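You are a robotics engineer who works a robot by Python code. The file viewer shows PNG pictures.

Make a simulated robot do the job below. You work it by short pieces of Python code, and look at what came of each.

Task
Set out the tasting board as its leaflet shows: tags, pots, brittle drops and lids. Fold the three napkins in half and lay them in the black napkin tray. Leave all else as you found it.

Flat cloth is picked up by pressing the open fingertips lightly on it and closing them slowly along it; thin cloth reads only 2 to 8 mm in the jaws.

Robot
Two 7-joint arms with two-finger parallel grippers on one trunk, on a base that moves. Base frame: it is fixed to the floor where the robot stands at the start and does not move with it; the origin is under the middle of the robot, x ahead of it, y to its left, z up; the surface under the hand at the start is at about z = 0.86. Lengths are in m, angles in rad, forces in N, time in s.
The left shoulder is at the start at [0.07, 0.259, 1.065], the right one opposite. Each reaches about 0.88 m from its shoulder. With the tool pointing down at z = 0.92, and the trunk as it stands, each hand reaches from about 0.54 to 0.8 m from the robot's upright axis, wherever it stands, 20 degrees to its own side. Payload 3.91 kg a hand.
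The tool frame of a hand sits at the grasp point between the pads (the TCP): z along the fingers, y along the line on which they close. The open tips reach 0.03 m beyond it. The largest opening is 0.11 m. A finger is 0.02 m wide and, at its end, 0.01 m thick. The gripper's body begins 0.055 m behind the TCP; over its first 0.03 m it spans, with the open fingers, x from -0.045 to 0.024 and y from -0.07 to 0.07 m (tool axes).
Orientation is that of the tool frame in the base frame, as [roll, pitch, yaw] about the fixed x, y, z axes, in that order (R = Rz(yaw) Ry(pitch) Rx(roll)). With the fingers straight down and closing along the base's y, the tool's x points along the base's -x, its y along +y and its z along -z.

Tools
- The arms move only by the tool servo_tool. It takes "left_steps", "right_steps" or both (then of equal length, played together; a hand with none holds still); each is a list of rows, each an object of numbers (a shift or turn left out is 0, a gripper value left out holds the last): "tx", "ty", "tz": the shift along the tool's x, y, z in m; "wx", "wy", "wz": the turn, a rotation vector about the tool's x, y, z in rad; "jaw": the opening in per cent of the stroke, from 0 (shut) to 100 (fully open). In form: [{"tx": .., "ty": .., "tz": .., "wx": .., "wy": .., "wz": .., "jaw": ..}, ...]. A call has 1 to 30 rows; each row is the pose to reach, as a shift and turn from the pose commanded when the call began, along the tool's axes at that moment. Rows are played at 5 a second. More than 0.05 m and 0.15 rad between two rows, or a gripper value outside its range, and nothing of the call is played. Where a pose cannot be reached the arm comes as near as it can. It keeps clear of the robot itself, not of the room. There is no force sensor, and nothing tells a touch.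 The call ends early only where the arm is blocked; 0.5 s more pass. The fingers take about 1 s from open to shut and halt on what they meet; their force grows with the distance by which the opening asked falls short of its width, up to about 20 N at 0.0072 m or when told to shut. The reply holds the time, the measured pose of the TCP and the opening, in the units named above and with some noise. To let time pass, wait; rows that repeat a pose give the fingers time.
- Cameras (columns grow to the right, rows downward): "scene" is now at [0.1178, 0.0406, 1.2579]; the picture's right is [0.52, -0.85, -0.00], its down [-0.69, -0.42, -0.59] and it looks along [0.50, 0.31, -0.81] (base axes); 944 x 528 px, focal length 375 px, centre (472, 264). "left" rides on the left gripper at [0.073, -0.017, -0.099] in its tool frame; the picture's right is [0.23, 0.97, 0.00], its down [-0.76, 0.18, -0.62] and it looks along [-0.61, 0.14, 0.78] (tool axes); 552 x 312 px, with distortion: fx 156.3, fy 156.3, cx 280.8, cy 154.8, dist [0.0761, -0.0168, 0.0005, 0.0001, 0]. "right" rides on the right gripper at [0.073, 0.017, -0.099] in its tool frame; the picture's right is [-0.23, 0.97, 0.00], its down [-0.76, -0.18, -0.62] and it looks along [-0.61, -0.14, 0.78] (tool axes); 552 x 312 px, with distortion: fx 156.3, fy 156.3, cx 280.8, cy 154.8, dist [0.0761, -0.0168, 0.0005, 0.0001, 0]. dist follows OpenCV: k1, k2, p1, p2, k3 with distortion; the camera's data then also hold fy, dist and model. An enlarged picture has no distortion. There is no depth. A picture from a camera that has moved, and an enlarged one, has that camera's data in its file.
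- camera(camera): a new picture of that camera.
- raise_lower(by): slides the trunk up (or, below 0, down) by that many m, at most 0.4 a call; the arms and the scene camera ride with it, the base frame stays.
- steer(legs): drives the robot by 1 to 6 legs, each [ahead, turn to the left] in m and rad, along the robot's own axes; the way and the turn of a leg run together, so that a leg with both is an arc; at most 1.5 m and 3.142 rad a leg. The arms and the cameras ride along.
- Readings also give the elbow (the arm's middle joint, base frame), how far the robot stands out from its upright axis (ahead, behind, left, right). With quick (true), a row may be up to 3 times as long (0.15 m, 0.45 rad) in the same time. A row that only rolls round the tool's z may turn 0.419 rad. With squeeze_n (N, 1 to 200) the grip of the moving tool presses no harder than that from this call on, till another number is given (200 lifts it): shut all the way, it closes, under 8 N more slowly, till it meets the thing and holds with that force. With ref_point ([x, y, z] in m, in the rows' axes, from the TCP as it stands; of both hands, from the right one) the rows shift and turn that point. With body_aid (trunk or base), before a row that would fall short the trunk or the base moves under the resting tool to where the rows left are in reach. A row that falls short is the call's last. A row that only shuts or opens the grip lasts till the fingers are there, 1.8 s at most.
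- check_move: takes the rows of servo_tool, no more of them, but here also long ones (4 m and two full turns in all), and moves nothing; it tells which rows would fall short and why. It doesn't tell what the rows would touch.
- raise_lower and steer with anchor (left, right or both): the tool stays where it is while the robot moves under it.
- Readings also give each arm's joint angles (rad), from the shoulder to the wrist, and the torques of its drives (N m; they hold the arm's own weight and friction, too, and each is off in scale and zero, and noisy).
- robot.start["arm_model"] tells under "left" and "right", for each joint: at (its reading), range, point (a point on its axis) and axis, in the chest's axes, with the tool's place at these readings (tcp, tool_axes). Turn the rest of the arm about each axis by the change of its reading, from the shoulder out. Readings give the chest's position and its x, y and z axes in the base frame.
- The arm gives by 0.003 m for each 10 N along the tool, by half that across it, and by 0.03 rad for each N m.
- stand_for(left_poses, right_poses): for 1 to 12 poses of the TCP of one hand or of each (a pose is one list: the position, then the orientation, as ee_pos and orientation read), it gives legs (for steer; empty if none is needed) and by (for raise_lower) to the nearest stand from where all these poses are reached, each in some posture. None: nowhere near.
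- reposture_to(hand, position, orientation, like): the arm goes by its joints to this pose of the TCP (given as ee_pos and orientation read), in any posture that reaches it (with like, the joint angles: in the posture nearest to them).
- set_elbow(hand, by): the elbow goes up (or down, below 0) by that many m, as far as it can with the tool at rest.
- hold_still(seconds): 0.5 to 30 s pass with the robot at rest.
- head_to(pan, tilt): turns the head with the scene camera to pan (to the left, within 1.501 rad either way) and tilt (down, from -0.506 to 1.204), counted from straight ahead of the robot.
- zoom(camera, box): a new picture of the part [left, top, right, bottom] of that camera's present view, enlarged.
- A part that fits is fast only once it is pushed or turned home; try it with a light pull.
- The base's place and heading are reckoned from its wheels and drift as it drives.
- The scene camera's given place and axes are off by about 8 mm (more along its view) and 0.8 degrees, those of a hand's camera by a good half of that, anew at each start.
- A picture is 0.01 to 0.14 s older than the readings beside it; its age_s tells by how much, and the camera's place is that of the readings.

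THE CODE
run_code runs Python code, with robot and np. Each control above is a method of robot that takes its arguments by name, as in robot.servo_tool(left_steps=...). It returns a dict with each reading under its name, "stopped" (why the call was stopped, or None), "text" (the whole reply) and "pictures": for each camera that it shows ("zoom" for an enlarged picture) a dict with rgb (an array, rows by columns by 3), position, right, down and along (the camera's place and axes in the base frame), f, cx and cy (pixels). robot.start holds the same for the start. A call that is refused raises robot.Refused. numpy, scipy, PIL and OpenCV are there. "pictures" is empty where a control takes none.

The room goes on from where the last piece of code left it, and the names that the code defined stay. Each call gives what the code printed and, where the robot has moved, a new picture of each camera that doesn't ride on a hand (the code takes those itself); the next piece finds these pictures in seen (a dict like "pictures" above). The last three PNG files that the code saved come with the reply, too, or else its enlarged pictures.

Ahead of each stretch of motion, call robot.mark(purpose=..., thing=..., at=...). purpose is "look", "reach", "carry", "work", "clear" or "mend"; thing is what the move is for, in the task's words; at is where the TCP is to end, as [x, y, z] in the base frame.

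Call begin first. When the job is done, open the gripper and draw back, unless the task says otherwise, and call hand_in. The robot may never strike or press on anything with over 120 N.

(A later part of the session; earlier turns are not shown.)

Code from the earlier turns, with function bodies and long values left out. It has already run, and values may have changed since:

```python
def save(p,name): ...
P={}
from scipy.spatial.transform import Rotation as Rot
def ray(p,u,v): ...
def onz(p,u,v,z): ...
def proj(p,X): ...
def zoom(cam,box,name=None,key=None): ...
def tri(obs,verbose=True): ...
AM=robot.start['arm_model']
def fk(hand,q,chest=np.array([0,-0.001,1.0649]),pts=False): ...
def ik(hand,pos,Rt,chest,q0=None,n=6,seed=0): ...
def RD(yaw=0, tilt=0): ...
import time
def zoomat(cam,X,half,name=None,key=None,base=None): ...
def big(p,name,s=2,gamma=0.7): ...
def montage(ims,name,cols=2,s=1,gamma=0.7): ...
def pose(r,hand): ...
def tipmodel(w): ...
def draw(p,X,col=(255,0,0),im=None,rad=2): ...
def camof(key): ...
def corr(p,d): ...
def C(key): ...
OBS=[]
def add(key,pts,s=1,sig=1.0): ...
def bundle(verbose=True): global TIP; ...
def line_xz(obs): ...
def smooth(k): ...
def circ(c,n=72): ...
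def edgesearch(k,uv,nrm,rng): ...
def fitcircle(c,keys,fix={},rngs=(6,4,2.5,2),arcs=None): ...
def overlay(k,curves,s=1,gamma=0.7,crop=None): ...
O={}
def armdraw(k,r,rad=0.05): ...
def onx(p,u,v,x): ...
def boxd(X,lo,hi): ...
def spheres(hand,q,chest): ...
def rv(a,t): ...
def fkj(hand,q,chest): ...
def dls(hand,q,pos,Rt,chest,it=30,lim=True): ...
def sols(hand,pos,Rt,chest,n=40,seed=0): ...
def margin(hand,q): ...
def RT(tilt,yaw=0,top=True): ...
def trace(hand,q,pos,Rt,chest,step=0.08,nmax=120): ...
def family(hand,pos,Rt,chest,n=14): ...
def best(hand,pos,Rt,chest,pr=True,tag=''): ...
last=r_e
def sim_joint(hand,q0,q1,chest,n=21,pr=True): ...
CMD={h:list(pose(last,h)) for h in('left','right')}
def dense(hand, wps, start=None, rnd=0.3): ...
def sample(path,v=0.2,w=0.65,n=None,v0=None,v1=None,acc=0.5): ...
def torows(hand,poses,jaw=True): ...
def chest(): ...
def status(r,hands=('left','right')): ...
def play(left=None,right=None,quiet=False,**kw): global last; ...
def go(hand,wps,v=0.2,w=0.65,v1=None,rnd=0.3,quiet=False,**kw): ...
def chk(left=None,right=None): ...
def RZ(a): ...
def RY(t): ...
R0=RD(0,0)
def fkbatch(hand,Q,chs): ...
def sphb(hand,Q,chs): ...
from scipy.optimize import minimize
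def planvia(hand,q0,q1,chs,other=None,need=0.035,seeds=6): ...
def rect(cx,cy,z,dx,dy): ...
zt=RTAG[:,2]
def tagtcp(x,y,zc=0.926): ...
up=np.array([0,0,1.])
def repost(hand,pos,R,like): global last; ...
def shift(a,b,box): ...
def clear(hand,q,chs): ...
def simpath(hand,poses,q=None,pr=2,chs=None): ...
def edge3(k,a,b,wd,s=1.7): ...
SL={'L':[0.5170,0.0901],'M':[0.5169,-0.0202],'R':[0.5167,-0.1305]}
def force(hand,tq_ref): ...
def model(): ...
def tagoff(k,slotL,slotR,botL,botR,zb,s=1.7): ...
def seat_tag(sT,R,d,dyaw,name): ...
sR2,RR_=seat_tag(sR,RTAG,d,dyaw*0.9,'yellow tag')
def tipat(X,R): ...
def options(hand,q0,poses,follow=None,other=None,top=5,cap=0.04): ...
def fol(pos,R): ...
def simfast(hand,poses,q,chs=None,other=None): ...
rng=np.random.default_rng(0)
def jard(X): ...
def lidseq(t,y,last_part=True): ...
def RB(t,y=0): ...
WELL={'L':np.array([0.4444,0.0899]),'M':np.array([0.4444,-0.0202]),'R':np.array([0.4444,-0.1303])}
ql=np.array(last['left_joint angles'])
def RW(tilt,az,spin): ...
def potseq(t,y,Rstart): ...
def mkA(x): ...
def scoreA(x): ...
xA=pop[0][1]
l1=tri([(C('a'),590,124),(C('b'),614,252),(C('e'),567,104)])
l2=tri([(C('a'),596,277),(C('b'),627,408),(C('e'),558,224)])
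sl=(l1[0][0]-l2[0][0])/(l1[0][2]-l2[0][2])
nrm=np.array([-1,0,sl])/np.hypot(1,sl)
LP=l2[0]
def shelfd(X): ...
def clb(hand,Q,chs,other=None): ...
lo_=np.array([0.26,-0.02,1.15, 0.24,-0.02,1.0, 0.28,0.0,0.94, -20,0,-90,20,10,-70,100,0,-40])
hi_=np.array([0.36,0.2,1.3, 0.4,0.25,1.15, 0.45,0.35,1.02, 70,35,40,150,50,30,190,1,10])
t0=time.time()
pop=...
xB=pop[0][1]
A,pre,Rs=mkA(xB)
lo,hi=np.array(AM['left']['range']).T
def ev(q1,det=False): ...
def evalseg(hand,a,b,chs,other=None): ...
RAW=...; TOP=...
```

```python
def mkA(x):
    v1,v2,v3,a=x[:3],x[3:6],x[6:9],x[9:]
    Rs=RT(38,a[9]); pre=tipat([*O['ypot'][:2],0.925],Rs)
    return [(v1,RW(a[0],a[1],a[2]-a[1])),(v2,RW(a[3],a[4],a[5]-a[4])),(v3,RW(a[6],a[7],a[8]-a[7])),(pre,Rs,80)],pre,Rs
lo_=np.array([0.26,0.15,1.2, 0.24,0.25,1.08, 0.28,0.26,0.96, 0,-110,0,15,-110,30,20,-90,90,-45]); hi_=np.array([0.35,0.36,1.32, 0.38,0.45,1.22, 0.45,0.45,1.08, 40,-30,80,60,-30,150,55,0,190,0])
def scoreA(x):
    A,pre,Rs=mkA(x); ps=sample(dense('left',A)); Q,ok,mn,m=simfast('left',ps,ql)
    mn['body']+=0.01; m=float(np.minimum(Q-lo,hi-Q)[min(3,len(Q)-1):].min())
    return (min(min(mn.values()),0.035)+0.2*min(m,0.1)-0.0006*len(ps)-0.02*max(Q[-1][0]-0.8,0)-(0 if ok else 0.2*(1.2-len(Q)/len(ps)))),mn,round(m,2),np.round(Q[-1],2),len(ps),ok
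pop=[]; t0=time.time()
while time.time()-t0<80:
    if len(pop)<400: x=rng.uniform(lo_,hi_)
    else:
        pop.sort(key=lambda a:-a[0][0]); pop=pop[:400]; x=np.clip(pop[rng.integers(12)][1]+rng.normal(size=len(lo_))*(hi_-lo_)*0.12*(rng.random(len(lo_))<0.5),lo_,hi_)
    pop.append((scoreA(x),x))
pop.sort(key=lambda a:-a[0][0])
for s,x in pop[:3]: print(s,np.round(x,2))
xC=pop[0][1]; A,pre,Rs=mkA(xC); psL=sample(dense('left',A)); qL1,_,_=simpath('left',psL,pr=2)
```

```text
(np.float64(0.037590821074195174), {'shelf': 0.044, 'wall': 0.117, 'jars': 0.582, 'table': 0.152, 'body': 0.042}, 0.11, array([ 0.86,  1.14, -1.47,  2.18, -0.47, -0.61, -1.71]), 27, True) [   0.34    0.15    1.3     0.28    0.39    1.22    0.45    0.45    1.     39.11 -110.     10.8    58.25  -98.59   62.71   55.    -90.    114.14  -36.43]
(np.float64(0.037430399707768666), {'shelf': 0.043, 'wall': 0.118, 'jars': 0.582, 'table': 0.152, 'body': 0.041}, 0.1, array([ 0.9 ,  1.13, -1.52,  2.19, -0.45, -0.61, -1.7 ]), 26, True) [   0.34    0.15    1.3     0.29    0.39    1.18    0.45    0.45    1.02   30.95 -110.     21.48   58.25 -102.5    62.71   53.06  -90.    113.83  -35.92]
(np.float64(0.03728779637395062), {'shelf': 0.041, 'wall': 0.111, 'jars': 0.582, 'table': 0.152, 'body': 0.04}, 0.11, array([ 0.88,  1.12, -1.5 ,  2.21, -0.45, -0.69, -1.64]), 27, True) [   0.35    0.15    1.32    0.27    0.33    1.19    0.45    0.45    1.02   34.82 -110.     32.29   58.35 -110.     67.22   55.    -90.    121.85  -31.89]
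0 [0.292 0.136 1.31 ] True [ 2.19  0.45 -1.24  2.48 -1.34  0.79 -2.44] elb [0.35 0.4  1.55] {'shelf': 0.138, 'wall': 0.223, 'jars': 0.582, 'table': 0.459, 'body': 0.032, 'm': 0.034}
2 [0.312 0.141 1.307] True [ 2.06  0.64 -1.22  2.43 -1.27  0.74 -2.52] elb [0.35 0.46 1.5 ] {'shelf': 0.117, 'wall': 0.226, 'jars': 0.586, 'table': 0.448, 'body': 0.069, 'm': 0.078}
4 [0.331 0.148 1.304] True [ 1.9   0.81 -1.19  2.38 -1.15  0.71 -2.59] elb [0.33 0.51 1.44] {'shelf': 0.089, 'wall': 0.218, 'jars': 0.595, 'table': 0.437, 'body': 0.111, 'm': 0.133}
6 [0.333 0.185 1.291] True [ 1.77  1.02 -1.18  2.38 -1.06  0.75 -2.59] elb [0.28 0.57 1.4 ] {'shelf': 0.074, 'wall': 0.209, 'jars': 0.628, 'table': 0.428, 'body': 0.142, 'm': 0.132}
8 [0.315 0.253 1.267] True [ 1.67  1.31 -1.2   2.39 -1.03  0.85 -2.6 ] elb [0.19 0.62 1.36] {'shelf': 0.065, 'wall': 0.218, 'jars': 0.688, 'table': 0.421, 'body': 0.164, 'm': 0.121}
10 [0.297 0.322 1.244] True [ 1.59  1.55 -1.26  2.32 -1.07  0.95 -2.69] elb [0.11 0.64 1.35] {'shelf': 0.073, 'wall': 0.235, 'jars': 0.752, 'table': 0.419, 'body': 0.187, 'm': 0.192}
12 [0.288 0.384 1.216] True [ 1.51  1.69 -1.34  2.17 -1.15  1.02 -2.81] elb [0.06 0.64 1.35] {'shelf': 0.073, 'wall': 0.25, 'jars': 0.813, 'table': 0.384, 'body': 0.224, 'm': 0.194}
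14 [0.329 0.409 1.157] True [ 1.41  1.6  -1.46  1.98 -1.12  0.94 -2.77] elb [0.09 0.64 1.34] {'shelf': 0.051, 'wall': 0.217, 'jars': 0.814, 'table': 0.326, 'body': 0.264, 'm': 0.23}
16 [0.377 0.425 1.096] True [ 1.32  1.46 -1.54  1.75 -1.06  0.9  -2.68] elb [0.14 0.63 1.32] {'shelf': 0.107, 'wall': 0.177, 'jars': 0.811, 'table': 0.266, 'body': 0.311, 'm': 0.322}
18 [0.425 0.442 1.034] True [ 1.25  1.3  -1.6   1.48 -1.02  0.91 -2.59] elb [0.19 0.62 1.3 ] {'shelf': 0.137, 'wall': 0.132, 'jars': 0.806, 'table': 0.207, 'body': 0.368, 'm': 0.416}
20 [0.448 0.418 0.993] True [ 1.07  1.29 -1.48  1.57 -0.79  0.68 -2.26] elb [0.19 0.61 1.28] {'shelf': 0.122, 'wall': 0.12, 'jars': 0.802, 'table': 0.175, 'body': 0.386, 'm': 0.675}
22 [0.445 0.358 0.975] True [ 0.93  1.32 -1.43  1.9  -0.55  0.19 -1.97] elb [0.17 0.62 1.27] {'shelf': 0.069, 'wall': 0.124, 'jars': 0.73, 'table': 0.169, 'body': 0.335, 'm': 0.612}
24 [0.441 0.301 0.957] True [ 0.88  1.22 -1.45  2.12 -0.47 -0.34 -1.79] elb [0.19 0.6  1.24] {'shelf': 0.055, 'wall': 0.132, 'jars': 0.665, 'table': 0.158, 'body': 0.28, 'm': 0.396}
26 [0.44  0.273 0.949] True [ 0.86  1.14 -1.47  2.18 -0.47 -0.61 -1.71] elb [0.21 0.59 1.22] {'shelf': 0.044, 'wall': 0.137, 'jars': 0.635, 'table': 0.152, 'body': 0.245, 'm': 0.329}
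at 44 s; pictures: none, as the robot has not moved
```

```python
RP=RT(43,-8); parkR=tipat([0.533,-0.327,0.925],RP)
psR=sample(dense('right',[(sR2-0.047*zt,),(np.array([0.48,-0.22,0.972]),RT(45,16)),(parkR,RP,35)],rnd=0.2),v=0.18)
QR,ok,mn,m=simfast('right',psR,np.array(last['right_joint angles'])); print(ok,mn,m,np.round(QR[-1],2))
o=sphb('right',QR[-1:],chest()); oR=(o[2][0],o[3])
res=[]; t0=time.time()
while time.time()-t0<40:
    y=np.round(rng.uniform([0,-40,-25,-40,-35,-40],[1,5,15,5,10,5])); y[0]=xC[-1]
    ps=sample(dense('left',potseq(38,y,Rs),start=(pre,Rs,80),rnd=0.1)); Q,ok,mn,m=simfast('left',ps,qL1,other=oR)
    if ok: res.append((min(min(mn.values()),0.035)+0.05*min(m,0.3)-0.00003*np.abs(np.diff(y)).sum(),y,mn,round(m,2)))
res.sort(key=lambda a:-a[0]); print(len(res))
for o in res[:6]: print(o)
yP=res[0][1]; simpath('left',sample(dense('left',potseq(38,yP,Rs),start=(pre,Rs,80),rnd=0.1)),qL1,pr=4)
chk(left=psL); chk(right=psR)
```

```text
False {'shelf': 0.044, 'wall': 0.116, 'jars': 0.036, 'table': 0.057, 'body': 0.171} 0.05736278524797833 [ 0.12  0.2  -0.01  2.21 -1.41 -1.25 -1.76]
652
(np.float64(-0.0164487937570571), array([-36.4344, -38.    , -21.    , -38.    , -14.    , -29.    ]), {'shelf': -0.02, 'wall': 0.033, 'jars': 0.243, 'table': 0.113, 'body': 0.171, 'other': 0.0}, 0.12)
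(np.float64(-0.021807480797670004), array([-36.4344, -33.    , -25.    , -33.    , -28.    , -24.    ]), {'shelf': -0.021, 'wall': 0.029, 'jars': 0.24, 'table': 0.113, 'body': 0.166, 'other': -0.002}, 0.0)
(np.float64(-0.022221518610643618), array([-36.4344, -38.    , -17.    , -32.    , -12.    , -29.    ]), {'shelf': -0.02, 'wall': 0.037, 'jars': 0.243, 'table': 0.114, 'body': 0.166, 'other': 0.0}, 0.0)
(np.float64(-0.02379181023298827), array([-36.4344, -39.    ,   7.    , -32.    , -28.    , -26.    ]), {'shelf': -0.021, 'wall': 0.041, 'jars': 0.244, 'table': 0.109, 'body': 0.162, 'other': 0.001}, 0.0)
(np.float64(-0.024018411285579064), array([-36.4344, -37.    ,  -1.    , -31.    , -13.    , -32.    ]), {'shelf': -0.021, 'wall': 0.054, 'jars': 0.243, 'table': 0.113, 'body': 0.163, 'other': -0.0}, 0.0)
(np.float64(-0.024210431413534895), array([-36.4344, -33.    , -12.    , -37.    ,  -8.    , -37.    ]), {'shelf': -0.021, 'wall': 0.042, 'jars': 0.24, 'table': 0.115, 'body': 0.165, 'other': -0.003}, 0.0)
0 [0.44  0.273 0.929] True [ 0.81  1.12 -1.48  2.14 -0.4  -0.6  -1.78] elb [0.21 0.59 1.21] {'shelf': 0.058, 'wall': 0.137, 'jars': 0.635, 'table': 0.132, 'body': 0.253, 'm': 0.376}
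4 [0.437 0.168 0.935] True [ 0.88  0.85 -1.5   2.19 -0.58 -0.87 -1.55] elb [0.28 0.52 1.17] {'shelf': 0.01, 'wall': 0.139, 'jars': 0.53, 'table': 0.139, 'body': 0.203, 'm': 0.326}
8 [0.433 0.009 0.935] True [ 0.97  0.35 -1.55  2.03 -0.95 -1.08 -1.08] elb [0.37 0.36 1.13] {'shelf': -0.006, 'wall': 0.143, 'jars': 0.371, 'table': 0.138, 'body': 0.19, 'm': 0.485}
12 [ 0.43  -0.119  0.93 ] True [ 0.97  0.   -1.57  1.72 -0.99 -1.1  -1.03] elb [0.38 0.23 1.13] {'shelf': -0.005, 'wall': 0.146, 'jars': 0.243, 'table': 0.133, 'body': 0.191, 'm': 0.405}
16 [0.427 0.023 0.949] True [ 0.93  0.33 -1.44  2.09 -1.24 -1.13 -0.84] elb [0.37 0.35 1.12] {'shelf': -0.018, 'wall': 0.151, 'jars': 0.384, 'table': 0.153, 'body': 0.175, 'm': 0.226}
20 [0.424 0.182 0.949] True [ 0.75  0.85 -1.31  2.27 -0.78 -0.99 -1.38] elb [0.26 0.52 1.15] {'shelf': 0.005, 'wall': 0.157, 'jars': 0.542, 'table': 0.152, 'body': 0.18, 'm': 0.241}
24 [0.497 0.322 0.942] True [ 0.72  1.1  -1.19  2.01 -0.58 -0.59 -1.63] elb [0.21 0.58 1.2 ] {'shelf': 0.041, 'wall': 0.088, 'jars': 0.68, 'table': 0.145, 'body': 0.296, 'm': 0.499}
28 [0.556 0.412 0.927] True [ 0.76  1.12 -1.17  1.7  -0.55 -0.33 -1.74] elb [0.21 0.59 1.21] {'shelf': 0.105, 'wall': 0.033, 'jars': 0.769, 'table': 0.131, 'body': 0.354, 'm': 0.815}
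32 [0.477 0.281 0.936] True [ 0.7   1.05 -1.22  2.09 -0.57 -0.7  -1.62] elb [0.22 0.57 1.18] {'shelf': 0.033, 'wall': 0.107, 'jars': 0.639, 'table': 0.139, 'body': 0.264, 'm': 0.428}
36 [0.432 0.132 0.935] True [ 0.76  0.7  -1.32  2.19 -0.81 -1.03 -1.38] elb [0.29 0.48 1.12] {'shelf': 0.01, 'wall': 0.147, 'jars': 0.492, 'table': 0.139, 'body': 0.186, 'm': 0.323}
40 [ 0.43  -0.009  0.917] True [ 0.81  0.33 -1.42  1.96 -0.86 -1.12 -1.34] elb [0.34 0.35 1.09] {'shelf': 0.021, 'wall': 0.146, 'jars': 0.354, 'table': 0.12, 'body': 0.197, 'm': 0.549}
44 [0.426 0.119 0.949] True [ 0.75  0.62 -1.22  2.23 -1.12 -1.1  -1.11] elb [0.3  0.45 1.11] {'shelf': -0.007, 'wall': 0.155, 'jars': 0.479, 'table': 0.152, 'body': 0.171, 'm': 0.283}
48 [0.491 0.238 0.942] True [ 0.65  0.87 -1.06  2.09 -0.82 -0.92 -1.4 ] elb [0.24 0.53 1.14] {'shelf': -0.006, 'wall': 0.1, 'jars': 0.595, 'table': 0.145, 'body': 0.243, 'm': 0.42}
52 [0.499 0.239 0.936] True [ 0.64  0.85 -1.04  2.06 -0.81 -0.94 -1.4 ] elb [0.24 0.52 1.13] {'shelf': -0.005, 'wall': 0.094, 'jars': 0.596, 'table': 0.139, 'body': 0.25, 'm': 0.453}
56 [0.429 0.118 0.935] True [ 0.67  0.6  -1.18  2.19 -1.04 -1.15 -1.19] elb [0.28 0.45 1.09] {'shelf': 0.009, 'wall': 0.154, 'jars': 0.477, 'table': 0.138, 'body': 0.178, 'm': 0.325}
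59 [0.428 0.099 0.95 ] True [ 0.73  0.5  -1.16  2.2  -1.35 -1.15 -0.92] elb [0.31 0.42 1.09] {'shelf': -0.013, 'wall': 0.154, 'jars': 0.458, 'table': 0.153, 'body': 0.171, 'm': 0.116}
every row is in reach
every row is in reach
at 44 s; pictures: scene
```

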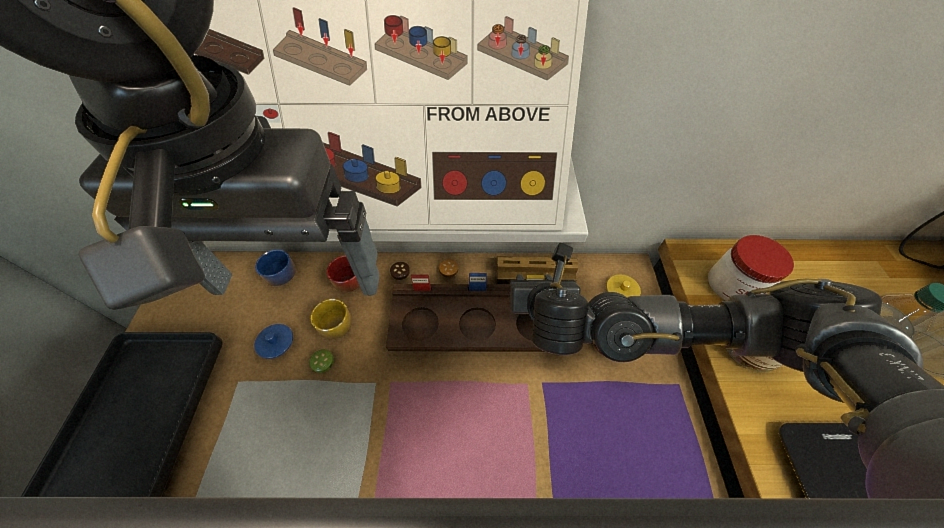

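```python
for vy in(20,24,28,32):
    psR=sample(dense('right',[(sR2-0.047*zt,),(np.array([0.48,-0.22,0.972]),RT(45,vy)),(parkR,RP,35)],rnd=0.2),v=0.18)
    QR,ok,mn,m=simfast('right',psR,np.array(last['right_joint angles'])); print(vy,ok,mn,round(m,2),np.round(QR[-1],2),np.round(np.abs(np.diff(QR,axis=0)).max(),2))
    if vy==28: psRg=psR; o=sphb('right',QR[-1:],chest()); oR=(o[2][0],o[3])
A3=A[:3]; A3[2]=(np.array([0.44,0.42,1.01]),A3[2][1],85)
ps3=sample(dense('left',A3)); Q3,ok,mn,m=simfast('left',ps3,ql); print(ok,mn,m,np.round(Q3[-1],2))
res=[]
for y0 in(-25,-12):
    Rs=RT(38,y0); pre=tipat([*O['ypot'][:2],0.922],Rs)
    for q in family('left',pre,Rs,chest())[::3]:
        c,dev,sink,L=evalseg('left',Q3[-1],q,chest())
        if min(c.values())<0.015 or margin('left',q)<0.1: continue
        for y in([y0,-12,-12,-12,-12,-12],[y0,-20,-20,-20,-20,-20],[y0,-5,-20,-5,-12,-5]):
            ps=sample(dense('left',potseq(38,y,Rs),start=(pre,Rs,80),rnd=0.1)); Q,ok,mn,m=simfast('left',ps,q,other=oR)
            if ok: res.append((min(min(mn.values()),0.035)+0.05*min(m,0.3)+min(min(c.values()),0.03),y,np.round(q,2),mn,round(m,2),c,dev,sink))
res.sort(key=lambda a:-a[0]); print(len(res))
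for o in res[:8]: print(o)
```

```text
20 True {'shelf': 0.044, 'wall': 0.087, 'jars': 0.026, 'table': 0.052, 'body': 0.171} 0.0 [ 0.04  0.35 -0.01  2.06 -0.66 -1.3  -2.17] 1.65
24 True {'shelf': 0.044, 'wall': 0.087, 'jars': 0.029, 'table': 0.07, 'body': 0.171} 0.16 [ 0.07  0.45 -0.09  2.06 -0.73 -1.28 -1.97] 1.31
28 True {'shelf': 0.044, 'wall': 0.087, 'jars': 0.033, 'table': 0.095, 'body': 0.171} 0.29 [ 0.15  0.6  -0.27  2.06 -0.79 -1.25 -1.71] 1.09
32 True {'shelf': 0.044, 'wall': 0.087, 'jars': 0.034, 'table': 0.117, 'body': 0.171} 0.29 [ 0.23  0.72 -0.44  2.06 -0.8  -1.22 -1.52] 0.93
True {'shelf': 0.045, 'wall': 0.121, 'jars': 0.582, 'table': 0.184, 'body': 0.032} 0.03400942449687294 [ 1.2   1.25 -1.62  1.49 -0.9   0.85 -2.39]
48
(-0.031, [-25, -12, -12, -12, -12, -12], array([ 1.46,  0.96, -2.39,  2.23,  0.  , -0.81, -1.48]), {'shelf': -0.061, 'wall': 0.042, 'jars': 0.23, 'table': 0.111, 'body': 0.127, 'other': 0.054}, 0.0, {'shelf': 0.036, 'wall': 0.107, 'jars': 0.628, 'table': 0.132, 'body': 0.223}, 0.046, 0.023)
(-0.031, [-25, -12, -12, -12, -12, -12], array([ 1.35,  1.02, -2.21,  2.23, -0.11, -0.81, -1.49]), {'shelf': -0.061, 'wall': 0.042, 'jars': 0.23, 'table': 0.111, 'body': 0.127, 'other': 0.054}, 0.0, {'shelf': 0.037, 'wall': 0.11, 'jars': 0.628, 'table': 0.134, 'body': 0.223}, 0.047, 0.022)
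(-0.032, [-25, -20, -20, -20, -20, -20], array([ 1.46,  0.96, -2.39,  2.23,  0.  , -0.81, -1.48]), {'shelf': -0.062, 'wall': 0.034, 'jars': 0.233, 'table': 0.111, 'body': 0.139, 'other': 0.063}, 0.0, {'shelf': 0.036, 'wall': 0.107, 'jars': 0.628, 'table': 0.132, 'body': 0.223}, 0.046, 0.023)
(-0.033, [-25, -12, -12, -12, -12, -12], array([ 1.23,  1.06, -2.03,  2.23, -0.2 , -0.81, -1.51]), {'shelf': -0.063, 'wall': 0.042, 'jars': 0.23, 'table': 0.111, 'body': 0.127, 'other': 0.054}, 0.0, {'shelf': 0.037, 'wall': 0.113, 'jars': 0.628, 'table': 0.134, 'body': 0.223}, 0.047, 0.022)
(-0.033, [-25, -12, -12, -12, -12, -12], array([ 0.84,  1.09, -1.49,  2.23, -0.45, -0.82, -1.54]), {'shelf': -0.063, 'wall': 0.042, 'jars': 0.23, 'table': 0.111, 'body': 0.127, 'other': 0.054}, 0.0, {'shelf': 0.038, 'wall': 0.121, 'jars': 0.628, 'table': 0.134, 'body': 0.223}, 0.045, 0.023)
(-0.033, [-25, -12, -12, -12, -12, -12], array([ 0.71,  1.08, -1.3 ,  2.23, -0.53, -0.82, -1.55]), {'shelf': -0.063, 'wall': 0.042, 'jars': 0.23, 'table': 0.111, 'body': 0.127, 'other': 0.054}, 0.0, {'shelf': 0.038, 'wall': 0.121, 'jars': 0.628, 'table': 0.133, 'body': 0.223}, 0.044, 0.024)
(-0.033, [-25, -12, -12, -12, -12, -12], array([ 0.58,  1.06, -1.12,  2.23, -0.62, -0.82, -1.57]), {'shelf': -0.063, 'wall': 0.042, 'jars': 0.23, 'table': 0.111, 'body': 0.127, 'other': 0.054}, 0.0, {'shelf': 0.039, 'wall': 0.121, 'jars': 0.628, 'table': 0.132, 'body': 0.223}, 0.042, 0.024)
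(-0.033, [-25, -12, -12, -12, -12, -12], array([ 0.46,  1.03, -0.94,  2.23, -0.71, -0.83, -1.58]), {'shelf': -0.063, 'wall': 0.042, 'jars': 0.23, 'table': 0.111, 'body': 0.127, 'other': 0.054}, 0.0, {'shelf': 0.039, 'wall': 0.12, 'jars': 0.628, 'table': 0.132, 'body': 0.223}, 0.039, 0.024)
at 44 s; pictures: none, as the robot has not moved
```

```python
res=[]; t0=time.time()
for t in(43,):
  for y0 in(-15,-5,5,15):
    Rs=RT(t,y0); pre=tipat([*O['ypot'][:2],0.92],Rs)
    F=family('left',pre,Rs,chest())
    for q in F[::4]:
        if margin('left',q)<0.1: continue
        c,dev,sink,L=evalseg('left',Q3[-1],q,chest())
        for y in([y0,0,0,0,0,0],[y0,0,10,0,5,0],[y0,-10,15,-5,10,-5],[y0,5,20,5,15,5]):
            ps=sample(dense('left',potseq(t,y,Rs),start=(pre,Rs,80),rnd=0.1)); Q,ok,mn,m=simfast('left',ps,q,other=oR)
            if ok: res.append((round(min(min(mn.values()),0.035)+0.05*min(m,0.3),3),t,y,np.round(q,2),mn,round(m,2),round(float(np.abs(np.diff(Q,axis=0)).max()),2),min(c.values()),dev,sink))
res.sort(key=lambda a:-a[0]); print(len(res),time.time()-t0)
for o in res[:14]: print(o)
```

```text
106 7.6879661083221436
(0.046, 43, [15, -10, 15, -5, 10, -5], array([ 0.29,  0.72, -0.84,  2.26, -0.58, -1.59, -1.33]), {'shelf': 0.035, 'wall': 0.04, 'jars': 0.23, 'table': 0.087, 'body': 0.149, 'other': 0.053}, 0.22, 0.39, 0.03, 0.067, 0.049)
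(0.042, 43, [15, 0, 10, 0, 5, 0], array([ 0.29,  0.72, -0.84,  2.26, -0.58, -1.59, -1.33]), {'shelf': 0.037, 'wall': 0.045, 'jars': 0.228, 'table': 0.085, 'body': 0.149, 'other': 0.039}, 0.14, 0.71, 0.03, 0.067, 0.049)
(0.041, 43, [15, -10, 15, -5, 10, -5], array([ 0.4 ,  0.79, -1.05,  2.26, -0.39, -1.59, -1.36]), {'shelf': 0.03, 'wall': 0.04, 'jars': 0.23, 'table': 0.101, 'body': 0.149, 'other': 0.053}, 0.22, 0.6, 0.037, 0.073, 0.047)
(0.039, 43, [15, 5, 20, 5, 15, 5], array([ 0.4 ,  0.79, -1.05,  2.26, -0.39, -1.59, -1.36]), {'shelf': 0.043, 'wall': 0.035, 'jars': 0.223, 'table': 0.099, 'body': 0.151, 'other': 0.034}, 0.09, 0.35, 0.037, 0.073, 0.047)
(0.038, 43, [15, 5, 20, 5, 15, 5], array([ 0.29,  0.72, -0.84,  2.26, -0.58, -1.59, -1.33]), {'shelf': 0.04, 'wall': 0.035, 'jars': 0.223, 'table': 0.083, 'body': 0.151, 'other': 0.034}, 0.07, 0.23, 0.03, 0.067, 0.049)
(0.035, 43, [15, 0, 10, 0, 5, 0], array([ 0.19,  0.63, -0.64,  2.26, -0.79, -1.59, -1.3 ]), {'shelf': 0.029, 'wall': 0.045, 'jars': 0.228, 'table': 0.071, 'body': 0.149, 'other': 0.039}, 0.12, 0.48, 0.022, 0.062, 0.049)
(0.03, 43, [15, 5, 20, 5, 15, 5], array([ 0.54,  0.83, -1.26,  2.26, -0.2 , -1.59, -1.39]), {'shelf': 0.025, 'wall': 0.035, 'jars': 0.223, 'table': 0.08, 'body': 0.151, 'other': 0.034}, 0.11, 0.47, 0.041, 0.078, 0.043)
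(0.028, 43, [15, -10, 15, -5, 10, -5], array([ 0.19,  0.63, -0.64,  2.26, -0.79, -1.59, -1.3 ]), {'shelf': 0.017, 'wall': 0.04, 'jars': 0.23, 'table': 0.072, 'body': 0.149, 'other': 0.053}, 0.22, 0.37, 0.022, 0.062, 0.049)
(0.027, 43, [15, 0, 10, 0, 5, 0], array([ 0.12,  0.52, -0.45,  2.25, -1.02, -1.6 , -1.27]), {'shelf': 0.023, 'wall': 0.045, 'jars': 0.228, 'table': 0.059, 'body': 0.149, 'other': 0.039}, 0.08, 0.48, 0.011, 0.067, 0.047)
(0.024, 43, [15, 0, 0, 0, 0, 0], array([ 0.19,  0.63, -0.64,  2.26, -0.79, -1.59, -1.3 ]), {'shelf': 0.017, 'wall': 0.055, 'jars': 0.228, 'table': 0.073, 'body': 0.149, 'other': 0.041}, 0.13, 0.94, 0.022, 0.062, 0.049)
(0.023, 43, [15, 0, 0, 0, 0, 0], array([ 0.12,  0.52, -0.45,  2.25, -1.02, -1.6 , -1.27]), {'shelf': 0.018, 'wall': 0.055, 'jars': 0.228, 'table': 0.06, 'body': 0.149, 'other': 0.041}, 0.09, 0.89, 0.011, 0.067, 0.047)
(0.02, 43, [15, 0, 0, 0, 0, 0], array([ 0.29,  0.72, -0.84,  2.26, -0.58, -1.59, -1.33]), {'shelf': 0.012, 'wall': 0.055, 'jars': 0.228, 'table': 0.076, 'body': 0.149, 'other': 0.041}, 0.16, 0.97, 0.03, 0.067, 0.049)
(0.018, 43, [5, -10, 15, -5, 10, -5], array([ 0.7 ,  0.92, -1.43,  2.28, -0.37, -1.41, -1.23]), {'shelf': 0.007, 'wall': 0.04, 'jars': 0.23, 'table': 0.091, 'body': 0.149, 'other': 0.053}, 0.22, 0.73, 0.037, 0.07, 0.045)
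(0.016, 43, [5, 5, 20, 5, 15, 5], array([ 0.83,  0.92, -1.64,  2.28, -0.18, -1.41, -1.29]), {'shelf': 0.01, 'wall': 0.035, 'jars': 0.223, 'table': 0.073, 'body': 0.151, 'other': 0.034}, 0.11, 0.64, 0.04, 0.071, 0.041)
at 44 s; pictures: none, as the robot has not moved
```

```python
qdes=np.array([0.33,0.74,-0.9,2.26,-0.5,-1.59,-1.34])
def mkA(x):
    v1,v2,v3,a=x[:3],x[3:6],x[6:9],x[9:]
    Rs=RT(43,a[9]); pre=tipat([*O['ypot'][:2],0.92],Rs)
    return [(v1,RW(a[0],a[1],a[2]-a[1])),(v2,RW(a[3],a[4],a[5]-a[4])),(v3,RW(a[6],a[7],a[8]-a[7])),(pre,Rs,80)],pre,Rs
lo_=np.array([0.26,0.15,1.2, 0.24,0.25,1.06, 0.30,0.28,0.97, 0,-110,0,15,-110,30,20,-90,90,10]); hi_=np.array([0.36,0.36,1.32, 0.42,0.48,1.22, 0.47,0.48,1.08, 45,-30,80,60,-30,150,55,10,200,22])
def scoreA(x):
    A,pre,Rs=mkA(x); ps=sample(dense('left',A)); Q,ok,mn,m=simfast('left',ps,ql)
    mn['body']+=0.01; m=float(np.minimum(Q-lo,hi-Q)[min(3,len(Q)-1):].min()); jump=np.abs(np.diff(Q,axis=0)).max() if len(Q)>1 else 1
    return (min(min(mn.values()),0.035)+0.2*min(m,0.1)-0.0004*len(ps)-0.03*np.linalg.norm(Q[-1]-qdes)-0.03*max(jump-0.3,0)-(0 if ok else 0.2*(1.2-len(Q)/len(ps)))),mn,round(m,2),np.round(Q[-1],2),len(ps),ok,round(float(jump),2)
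pop=[]; t0=time.time(); xs=xC.copy(); xs[-1]=15
while time.time()-t0<90:
    if len(pop)<200: x=np.clip(xs+rng.normal(size=len(lo_))*(hi_-lo_)*0.25,lo_,hi_)
    else:
        pop.sort(key=lambda a:-a[0][0]); pop=pop[:200]; x=np.clip(pop[rng.integers(10)][1]+rng.normal(size=len(lo_))*(hi_-lo_)*0.12*(rng.random(len(lo_))<0.5),lo_,hi_)
    pop.append((scoreA(x),x))
pop.sort(key=lambda a:-a[0][0])
for s,x in pop[:3]: print(s,np.round(x,2))
xC2=pop[0][1]; A,pre,Rs=mkA(xC2); psL=sample(dense('left',A)); qL1,_,_=simpath('left',psL,pr=2)
for y in([0,-10,15,-5,10,-5],[0,0,15,0,10,0]):
    print(simfast('left',sample(dense('left',potseq(43,y,Rs),start=(pre,Rs,80),rnd=0.1)),qL1,other=oR)[1:])
```

```text
(np.float64(0.03712997741988919), {'shelf': 0.042, 'wall': 0.122, 'jars': 0.583, 'table': 0.138, 'body': 0.041}, 0.12, array([ 0.35,  0.79, -0.93,  2.27, -0.54, -1.52, -1.33]), 34, True, 0.34) [   0.36    0.16    1.31    0.32    0.42    1.2     0.44    0.46    0.98   41.56 -102.71   30.26   60.    -74.33   81.02   47.45  -90.    106.8    11.26]
(np.float64(0.0369129682272), {'shelf': 0.039, 'wall': 0.123, 'jars': 0.582, 'table': 0.138, 'body': 0.04}, 0.11, array([ 0.37,  0.8 , -0.98,  2.27, -0.5 , -1.52, -1.33]), 35, True, 0.31) [   0.36    0.15    1.31    0.32    0.41    1.2     0.44    0.48    0.98   44.82 -102.71   30.26   60.    -76.15   81.02   47.45  -90.    106.8    11.26]
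(np.float64(0.03676385979559937), {'shelf': 0.046, 'wall': 0.099, 'jars': 0.581, 'table': 0.138, 'body': 0.041}, 0.1, array([ 0.37,  0.8 , -0.97,  2.27, -0.51, -1.52, -1.33]), 36, True, 0.26) [   0.36    0.15    1.3     0.31    0.42    1.22    0.47    0.46    0.97   45.   -102.71   30.26   57.34  -72.46   78.32   47.45  -90.    106.62   11.26]
0 [0.292 0.137 1.311] True [ 2.2   0.45 -1.24  2.48 -1.34  0.8  -2.43] elb [0.35 0.4  1.56] {'shelf': 0.139, 'wall': 0.224, 'jars': 0.583, 'table': 0.46, 'body': 0.031, 'm': 0.038}
2 [0.313 0.144 1.312] True [ 2.09  0.62 -1.23  2.42 -1.29  0.76 -2.43] elb [0.35 0.45 1.51] {'shelf': 0.118, 'wall': 0.228, 'jars': 0.59, 'table': 0.451, 'body': 0.065, 'm': 0.088}
4 [0.334 0.153 1.313] True [ 1.98  0.78 -1.21  2.37 -1.22  0.73 -2.42] elb [0.33 0.5  1.47] {'shelf': 0.09, 'wall': 0.217, 'jars': 0.601, 'table': 0.442, 'body': 0.104, 'm': 0.141}
6 [0.351 0.163 1.313] True [ 1.85  0.93 -1.19  2.34 -1.09  0.7  -2.37] elb [0.31 0.54 1.42] {'shelf': 0.066, 'wall': 0.192, 'jars': 0.617, 'table': 0.433, 'body': 0.141, 'm': 0.173}
8 [0.35  0.221 1.289] True [ 1.73  1.2  -1.18  2.38 -1.01  0.69 -2.37] elb [0.23 0.6  1.38] {'shelf': 0.05, 'wall': 0.195, 'jars': 0.669, 'table': 0.424, 'body': 0.172, 'm': 0.131}
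10 [0.338 0.293 1.258] True [ 1.6   1.51 -1.22  2.37 -0.93  0.73 -2.45] elb [0.12 0.63 1.35] {'shelf': 0.048, 'wall': 0.215, 'jars': 0.736, 'table': 0.419, 'body': 0.188, 'm': 0.14}
12 [0.326 0.365 1.227] True [ 1.5   1.75 -1.33  2.28 -0.84  0.79 -2.57] elb [0.03 0.64 1.35] {'shelf': 0.044, 'wall': 0.236, 'jars': 0.808, 'table': 0.398, 'body': 0.221, 'm': 0.235}
14 [0.328 0.424 1.182] True [ 1.41  1.82 -1.47  2.12 -0.79  0.82 -2.64] elb [0.01 0.63 1.35] {'shelf': 0.073, 'wall': 0.233, 'jars': 0.814, 'table': 0.349, 'body': 0.267, 'm': 0.366}
16 [0.367 0.436 1.114] True [ 1.33  1.64 -1.54  1.93 -0.83  0.75 -2.62] elb [0.07 0.64 1.34] {'shelf': 0.101, 'wall': 0.193, 'jars': 0.814, 'table': 0.29, 'body': 0.311, 'm': 0.379}
18 [0.407 0.446 1.046] True [ 1.27  1.44 -1.61  1.69 -0.89  0.74 -2.61] elb [0.15 0.63 1.32] {'shelf': 0.126, 'wall': 0.155, 'jars': 0.81, 'table': 0.229, 'body': 0.362, 'm': 0.392}
20 [0.439 0.442 0.986] True [ 1.21  1.26 -1.65  1.48 -0.9   0.72 -2.52] elb [0.2  0.61 1.29] {'shelf': 0.131, 'wall': 0.122, 'jars': 0.804, 'table': 0.175, 'body': 0.392, 'm': 0.484}
22 [0.442 0.418 0.975] True [ 1.05  1.35 -1.55  1.71 -0.62  0.46 -2.17] elb [0.17 0.62 1.29] {'shelf': 0.117, 'wall': 0.124, 'jars': 0.795, 'table': 0.167, 'body': 0.381, 'm': 0.804}
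24 [0.44  0.386 0.968] True [ 0.96  1.38 -1.54  1.93 -0.41  0.11 -1.92] elb [0.15 0.62 1.28] {'shelf': 0.093, 'wall': 0.131, 'jars': 0.752, 'table': 0.163, 'body': 0.341, 'm': 0.586}
26 [0.439 0.353 0.961] True [ 0.89  1.35 -1.56  2.1  -0.27 -0.29 -1.74] elb [0.16 0.62 1.27] {'shelf': 0.072, 'wall': 0.141, 'jars': 0.713, 'table': 0.158, 'body': 0.301, 'm': 0.412}
28 [0.437 0.321 0.955] True [ 0.84  1.24 -1.57  2.22 -0.18 -0.72 -1.59] elb [0.18 0.61 1.24] {'shelf': 0.061, 'wall': 0.155, 'jars': 0.677, 'table': 0.152, 'body': 0.244, 'm': 0.29}
30 [0.436 0.288 0.948] True [ 0.79  1.07 -1.58  2.28 -0.12 -1.15 -1.46] elb [0.22 0.58 1.19] {'shelf': 0.052, 'wall': 0.17, 'jars': 0.646, 'table': 0.145, 'body': 0.198, 'm': 0.232}
32 [0.435 0.264 0.943] True [ 0.34  0.82 -0.92  2.27 -0.55 -1.46 -1.34] elb [0.18 0.52 1.09] {'shelf': 0.047, 'wall': 0.164, 'jars': 0.612, 'table': 0.139, 'body': 0.177, 'm': 0.239}
33 [0.434 0.258 0.942] True [ 0.35  0.79 -0.93  2.27 -0.54 -1.52 -1.33] elb [0.18 0.51 1.08] {'shelf': 0.048, 'wall': 0.162, 'jars': 0.602, 'table': 0.138, 'body': 0.175, 'm': 0.246}
(True, {'shelf': 0.038, 'wall': 0.04, 'jars': 0.23, 'table': 0.092, 'body': 0.149, 'other': 0.053}, 0.2190728211405113)
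(True, {'shelf': 0.042, 'wall': 0.04, 'jars': 0.228, 'table': 0.089, 'body': 0.15, 'other': 0.04}, 0.140279529621403)
at 44 s; pictures: none, as the robot has not moved
```

```python
psR=sample(dense('right',[(sR2-0.047*zt,),(np.array([0.48,-0.22,0.972]),RT(45,30)),(parkR,RP,35)],rnd=0.2),v=0.13,w=0.5)
QR,ok,mn,m=simfast('right',psR,np.array(last['right_joint angles'])); print(len(psR),ok,mn,round(m,2),np.round(QR[-1],2))
assert ok and min(mn.values())>0.02
robot.mark(purpose="clear", thing="yellow tag", at=list(map(float,parkR)))
play(right=psR)
psL=sample(dense('left',A),v=0.22,w=0.73); print(len(psL)); Q,ok,mn,m=simfast('left',psL,ql); print(ok,mn,m,np.round(Q[-1],2))
_,_,X,r_=sphb('left',Q,chest()); print('lowest hand part',(X[:,14:,2]-r_[14:]).min(1)[-12:])
chk(left=psL)
zoom('scene',[375,240,585,357],'z0.png','g_board')
```

```text
15 True {'shelf': 0.045, 'wall': 0.087, 'jars': 0.036, 'table': 0.086, 'body': 0.172} 0.29 [ 0.12  0.55 -0.21  2.06 -0.78 -1.26 -1.78]
t 48.1 stopped None ["right joints allow a turn about the tool's z of: [4.887, -2.094]"] chest [0.0, -0.0011, 1.3396]
right [ 0.5124 -0.3244  0.9465] err [-0.3 -0.2 -0.4] [ 0.002 -0.004  0.004] w 0.0392 q [ 0.43  0.87 -0.78  2.06 -0.73 -1.18 -1.3 ] elb [0.199, -0.537, 1.113] shelf 0.131
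31
True {'shelf': 0.039, 'wall': 0.122, 'jars': 0.583, 'table': 0.138, 'body': 0.031} 0.04019930293322238 [ 0.26  0.73 -0.77  2.27 -0.69 -1.53 -1.32]
lowest hand part [0.9403 0.9358 0.9329 0.9301 0.9275 0.925  0.9226 0.9202 0.9178 0.9158 0.9146 0.9139]
left hand would fall short: row 15 (row 15: joint 3, 7 at its end (1 is at the shoulder); short by 0.019 m and 3.683 rad; another posture of the arm reaches the last pose; with body_aid the robot looks for a place from which the rows are in reach)
at 48 s; pictures: scene, z0.png
```

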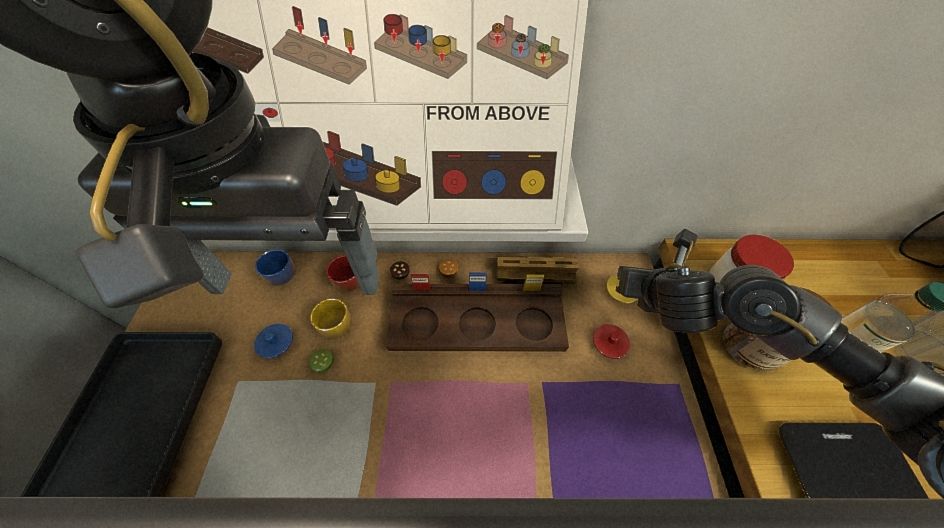

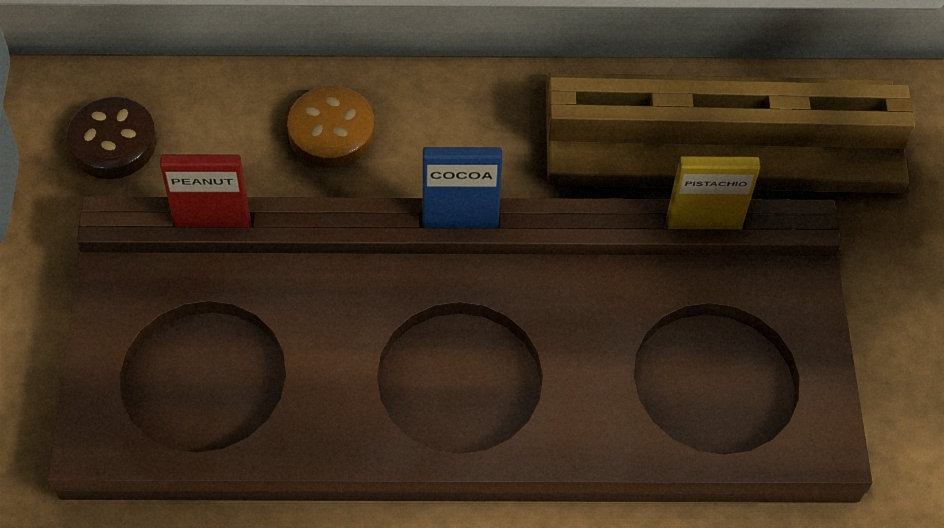

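```python
def torows(hand,poses,jaw=True):
    p0,R0_=CMD[hand]; rows=[]; prev=np.zeros(3)
    for p,R,j in poses:
        t=R0_.T@(p-p0); w=Rot.from_matrix(R0_.T@R).as_rotvec(); a=np.linalg.norm(w)
        if a>1e-6:
            w2=w*(a-2*np.pi)/a
            if np.linalg.norm(w2-prev)<np.linalg.norm(w-prev): w=w2
        prev=w
        d=dict(tx=float(t[0]),ty=float(t[1]),tz=float(t[2]),wx=float(w[0]),wy=float(w[1]),wz=float(w[2]))
        if jaw: d['jaw']=float(np.clip(j,0,100))
        rows.append(d)
    return rows
chk(left=psL)
P['R14']=robot.camera(camera='right')['pictures']['right']
zoomat('right',[0.517,-0.08,0.92],60,key='R14_tags',base=P['R14'])
def tagbox(x,y,z0=0.8905,z1=0.94): 
    return [rect(x,y,z1,0.0058,0.034),np.array([[x-0.0029,y-0.017,z0],[x-0.0029,y-0.017,z1],[x+0.0029,y-0.017,z1],[x+0.0029,y-0.017,z0]])]
cv=sum([tagbox(0.5165,s[1]) for s in SL.values()],[])
montage([overlay('R14_tags',cv,s=1.7,gamma=0.6),overlay('g_board',cv,gamma=0.6)],'z0.png',gamma=1,cols=2)
```

```text
every row is in reach
at 48 s; pictures: scene, z0.png
```

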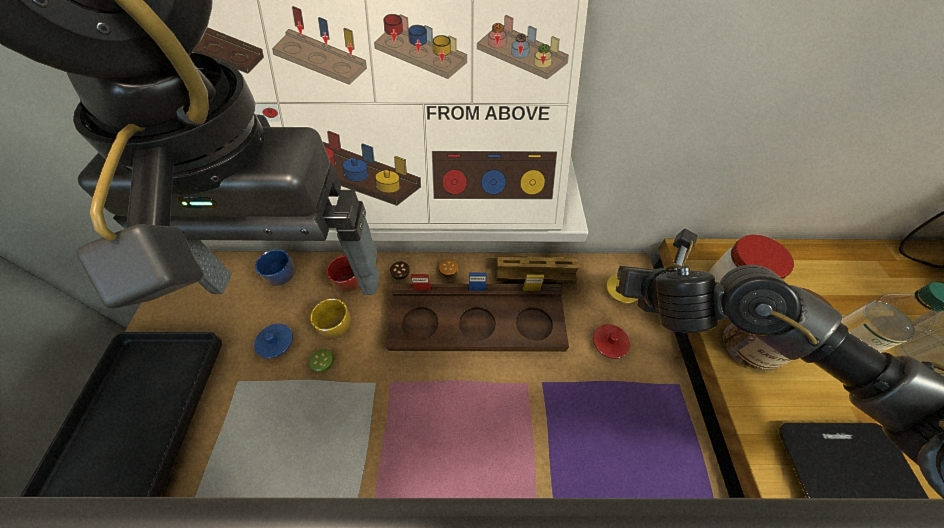

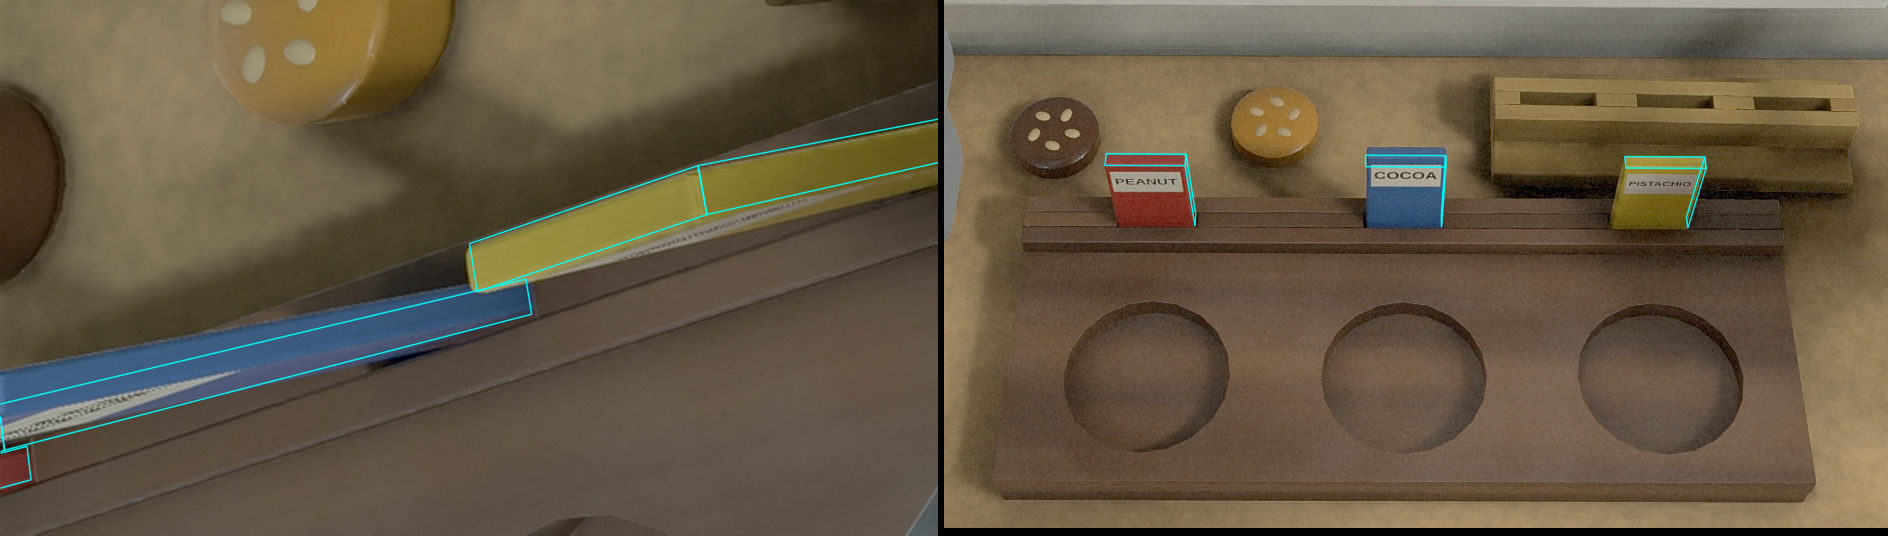

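```python
def maxstep(hand,ps):
    p,R=CMD[hand]; a=b=0
    for p1,R1_,j in ps: a=max(a,np.linalg.norm(p1-p)); b=max(b,Rot.from_matrix(R1_@R.T).magnitude()); p,R=p1,R1_
    return a,b
psL=sample(dense('left',A),v=0.23,w=0.66,v0=0.09,v1=0.05); print(len(psL),maxstep('left',psL))
Q,ok,mn,m=simfast('left',psL,ql); print(ok,mn,m,np.round(Q[-1],2))
k3=int(np.argmin([np.linalg.norm(p-A[2][0]) for p,_,_ in psL])); print(k3)
robot.mark(purpose="reach", thing="yellow pot", at=list(map(float,pre)))
play(left=psL[:k3-1])
Q,ok,mn,m=simfast('left',psL[k3-1:],np.array(last['left_joint angles'])); print(ok,mn,m,np.round(Q[-1],2))
assert ok and mn['shelf']>0.025
play(left=psL[k3-1:])
P['L2']=robot.camera(camera='left')['pictures']['left']
zoomat('left',[*O['ypot'][:2],0.90],60,key='L2_ypot',base=P['L2'])
montage([overlay('L2',model(),s=1.7),overlay('L2_ypot',model(),s=1.7)],'z0.png',gamma=1)
```

```text
33 (np.float64(0.044775826053818975), 0.1284871690296981)
True {'shelf': 0.04, 'wall': 0.123, 'jars': 0.583, 'table': 0.136, 'body': 0.032} 0.04232000387855761 [ 0.25  0.72 -0.75  2.27 -0.7  -1.53 -1.32]
19
t 52.9 stopped None ["left joints allow a turn about the tool's z of: [0.349, -5.585]"] chest [-0.0003, -0.0009, 1.3392]
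left [0.4067 0.4462 1.0486] err [0.7 0.3 1.4] [ 0.     0.001 -0.   ] w 0.1099 q [ 1.29  1.44 -1.61  1.69 -0.9   0.74 -2.61] elb [0.146, 0.631, 1.316] shelf 0.127
True {'shelf': 0.038, 'wall': 0.123, 'jars': 0.602, 'table': 0.121, 'body': 0.174} 0.2292850297818192 [ 0.19  0.66 -0.63  2.27 -0.82 -1.53 -1.31]
t 57.8 stopped None ["left joints allow a turn about the tool's z of: [1.745, -4.363]"] chest [0.0001, -0.001, 1.3405]
left [0.4343 0.2583 0.9429] err [0.  0.1 1. ] [-0.001 -0.002 -0.001] w 0.0881 q [ 0.28  0.74 -0.8   2.27 -0.67 -1.53 -1.31] elb [0.171, 0.499, 1.064] shelf 0.047
at 58 s; pictures: scene, z0.png
```

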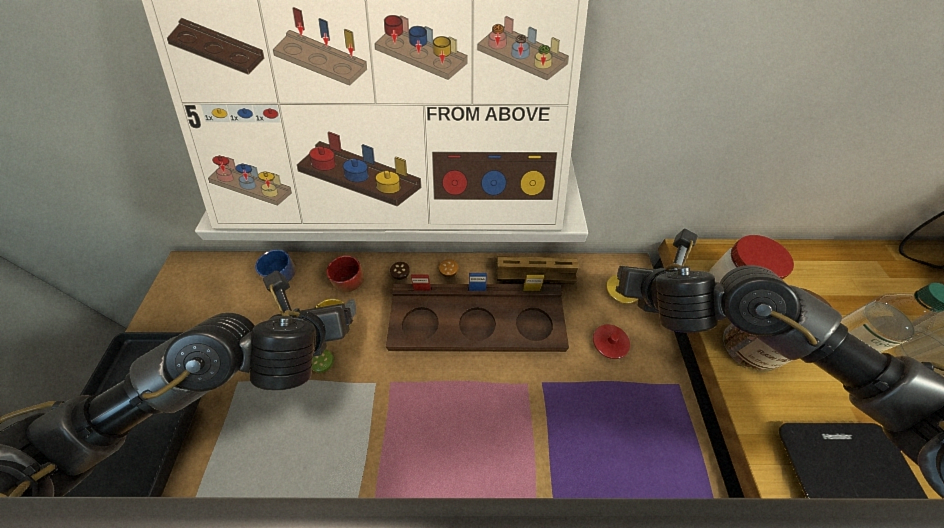

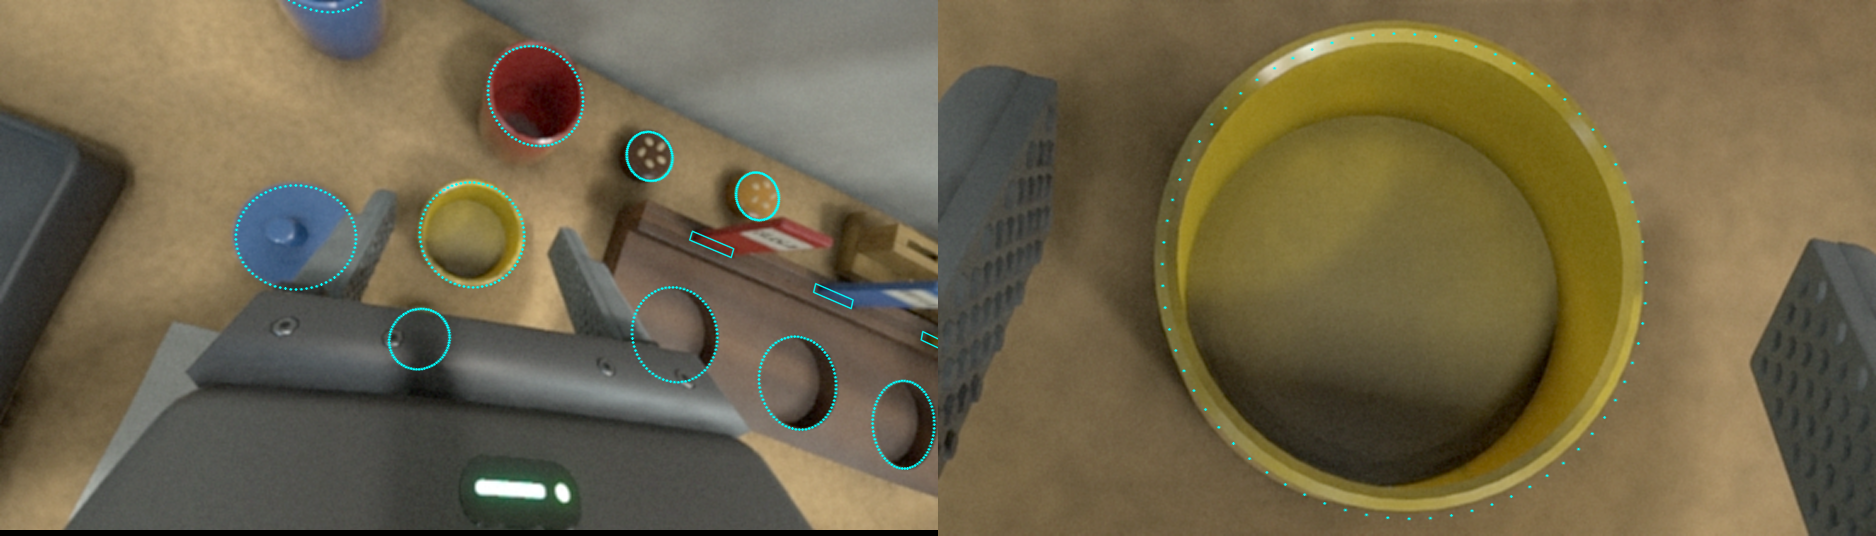

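```python
zoom('scene',[175,95,305,225],'z1.png')
zoomat('left',[0.4444,0.0,0.88],75,key='L2_wells',base=P['L2'])
zoomat('left',[0.55,0.1,0.88],70,key='L2_drops',base=P['L2'])
zoomat('left',[0.558,0.255,0.9],55,key='L2_rpot',base=P['L2'])
zoom('scene',[300,245,400,305],None,'h_rpot')
def addcirc(name,c,keys,sig=0.5):
    for k in keys:
        c2,e=fitcircle(c,[k],fix={2:c[2],3:c[3]},rngs=(12,6,3,2) if camof(k)!='scene' else (5,3,2))
        u,v=proj(C(k),c2[:3])[0]; print(name,k,np.round((c2[:2]-c[:2])*1000,1),round(e,2))
        if e<0.6:
            OBS[:]=[o for o in OBS if not(o[0]==name and o[1]==k)]; OBS.append((name,k,u,v,sig if camof(k)=='scene' else sig*2))
addcirc('ypot',O['ypot'],['c_pots','e_pots','L1_pots','L2_ypot'])
O['rpot'][3]=0.0339; O['rpot'][:2]=[0.5585,0.2553]
addcirc('rpot',O['rpot'],['L1_pots','L2_rpot','h_rpot'])
addcirc('wL',O['wL'],['c_board','d_board','e_board','R1_board','L1_board'])
addcirc('wM',O['wM'],['c_board','d_board','e_board','R1_board','L1_board','L2_wells'])
addcirc('wR',O['wR'],['c_board','d_board','e_board','R1_board','L1_board','L2_wells'])
montage([overlay(k,model(),s=1.7) for k in('L2_wells','L2_drops','L2_rpot','L2_ypot')],'z0.png',gamma=1)
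```

```text
ypot c_pots [0.  0.1] 0.24
ypot e_pots [-0.3  0.2] 0.25
ypot L1_pots [3.1 2.1] 0.61
ypot L2_ypot [0.4 1.2] 0.5
rpot L1_pots [0.2 3.6] 0.5
rpot L2_rpot [-1. -0.] 0.56
rpot h_rpot [-0.  -0.1] 0.26
wL c_board [0.1 0.1] 0.2
wL d_board [0.  0.2] 0.25
wL e_board [-0.1  0.2] 0.25
wL R1_board [0.2 0. ] 0.01
wL L1_board [0.4 0.2] 0.23
wM c_board [0.2 0. ] 0.23
wM d_board [0.1 0.2] 0.21
wM e_board [-0.1  0.2] 0.25
wM R1_board [ 0.1 -0. ] 0.03
wM L1_board [0.3 0. ] 0.01
wM L2_wells [ 0.4 -1.2] 0.26
wR c_board [0.2 0. ] 0.25
wR d_board [0.2 0.2] 0.24
wR e_board [-0.   0.2] 0.23
wR R1_board [ 0.1 -0. ] 0.02
wR L1_board [0.1 0. ] 0.02
wR L2_wells [ 0.2 -1.8] 0.23
at 58 s; pictures: z1.png, z0.png
```

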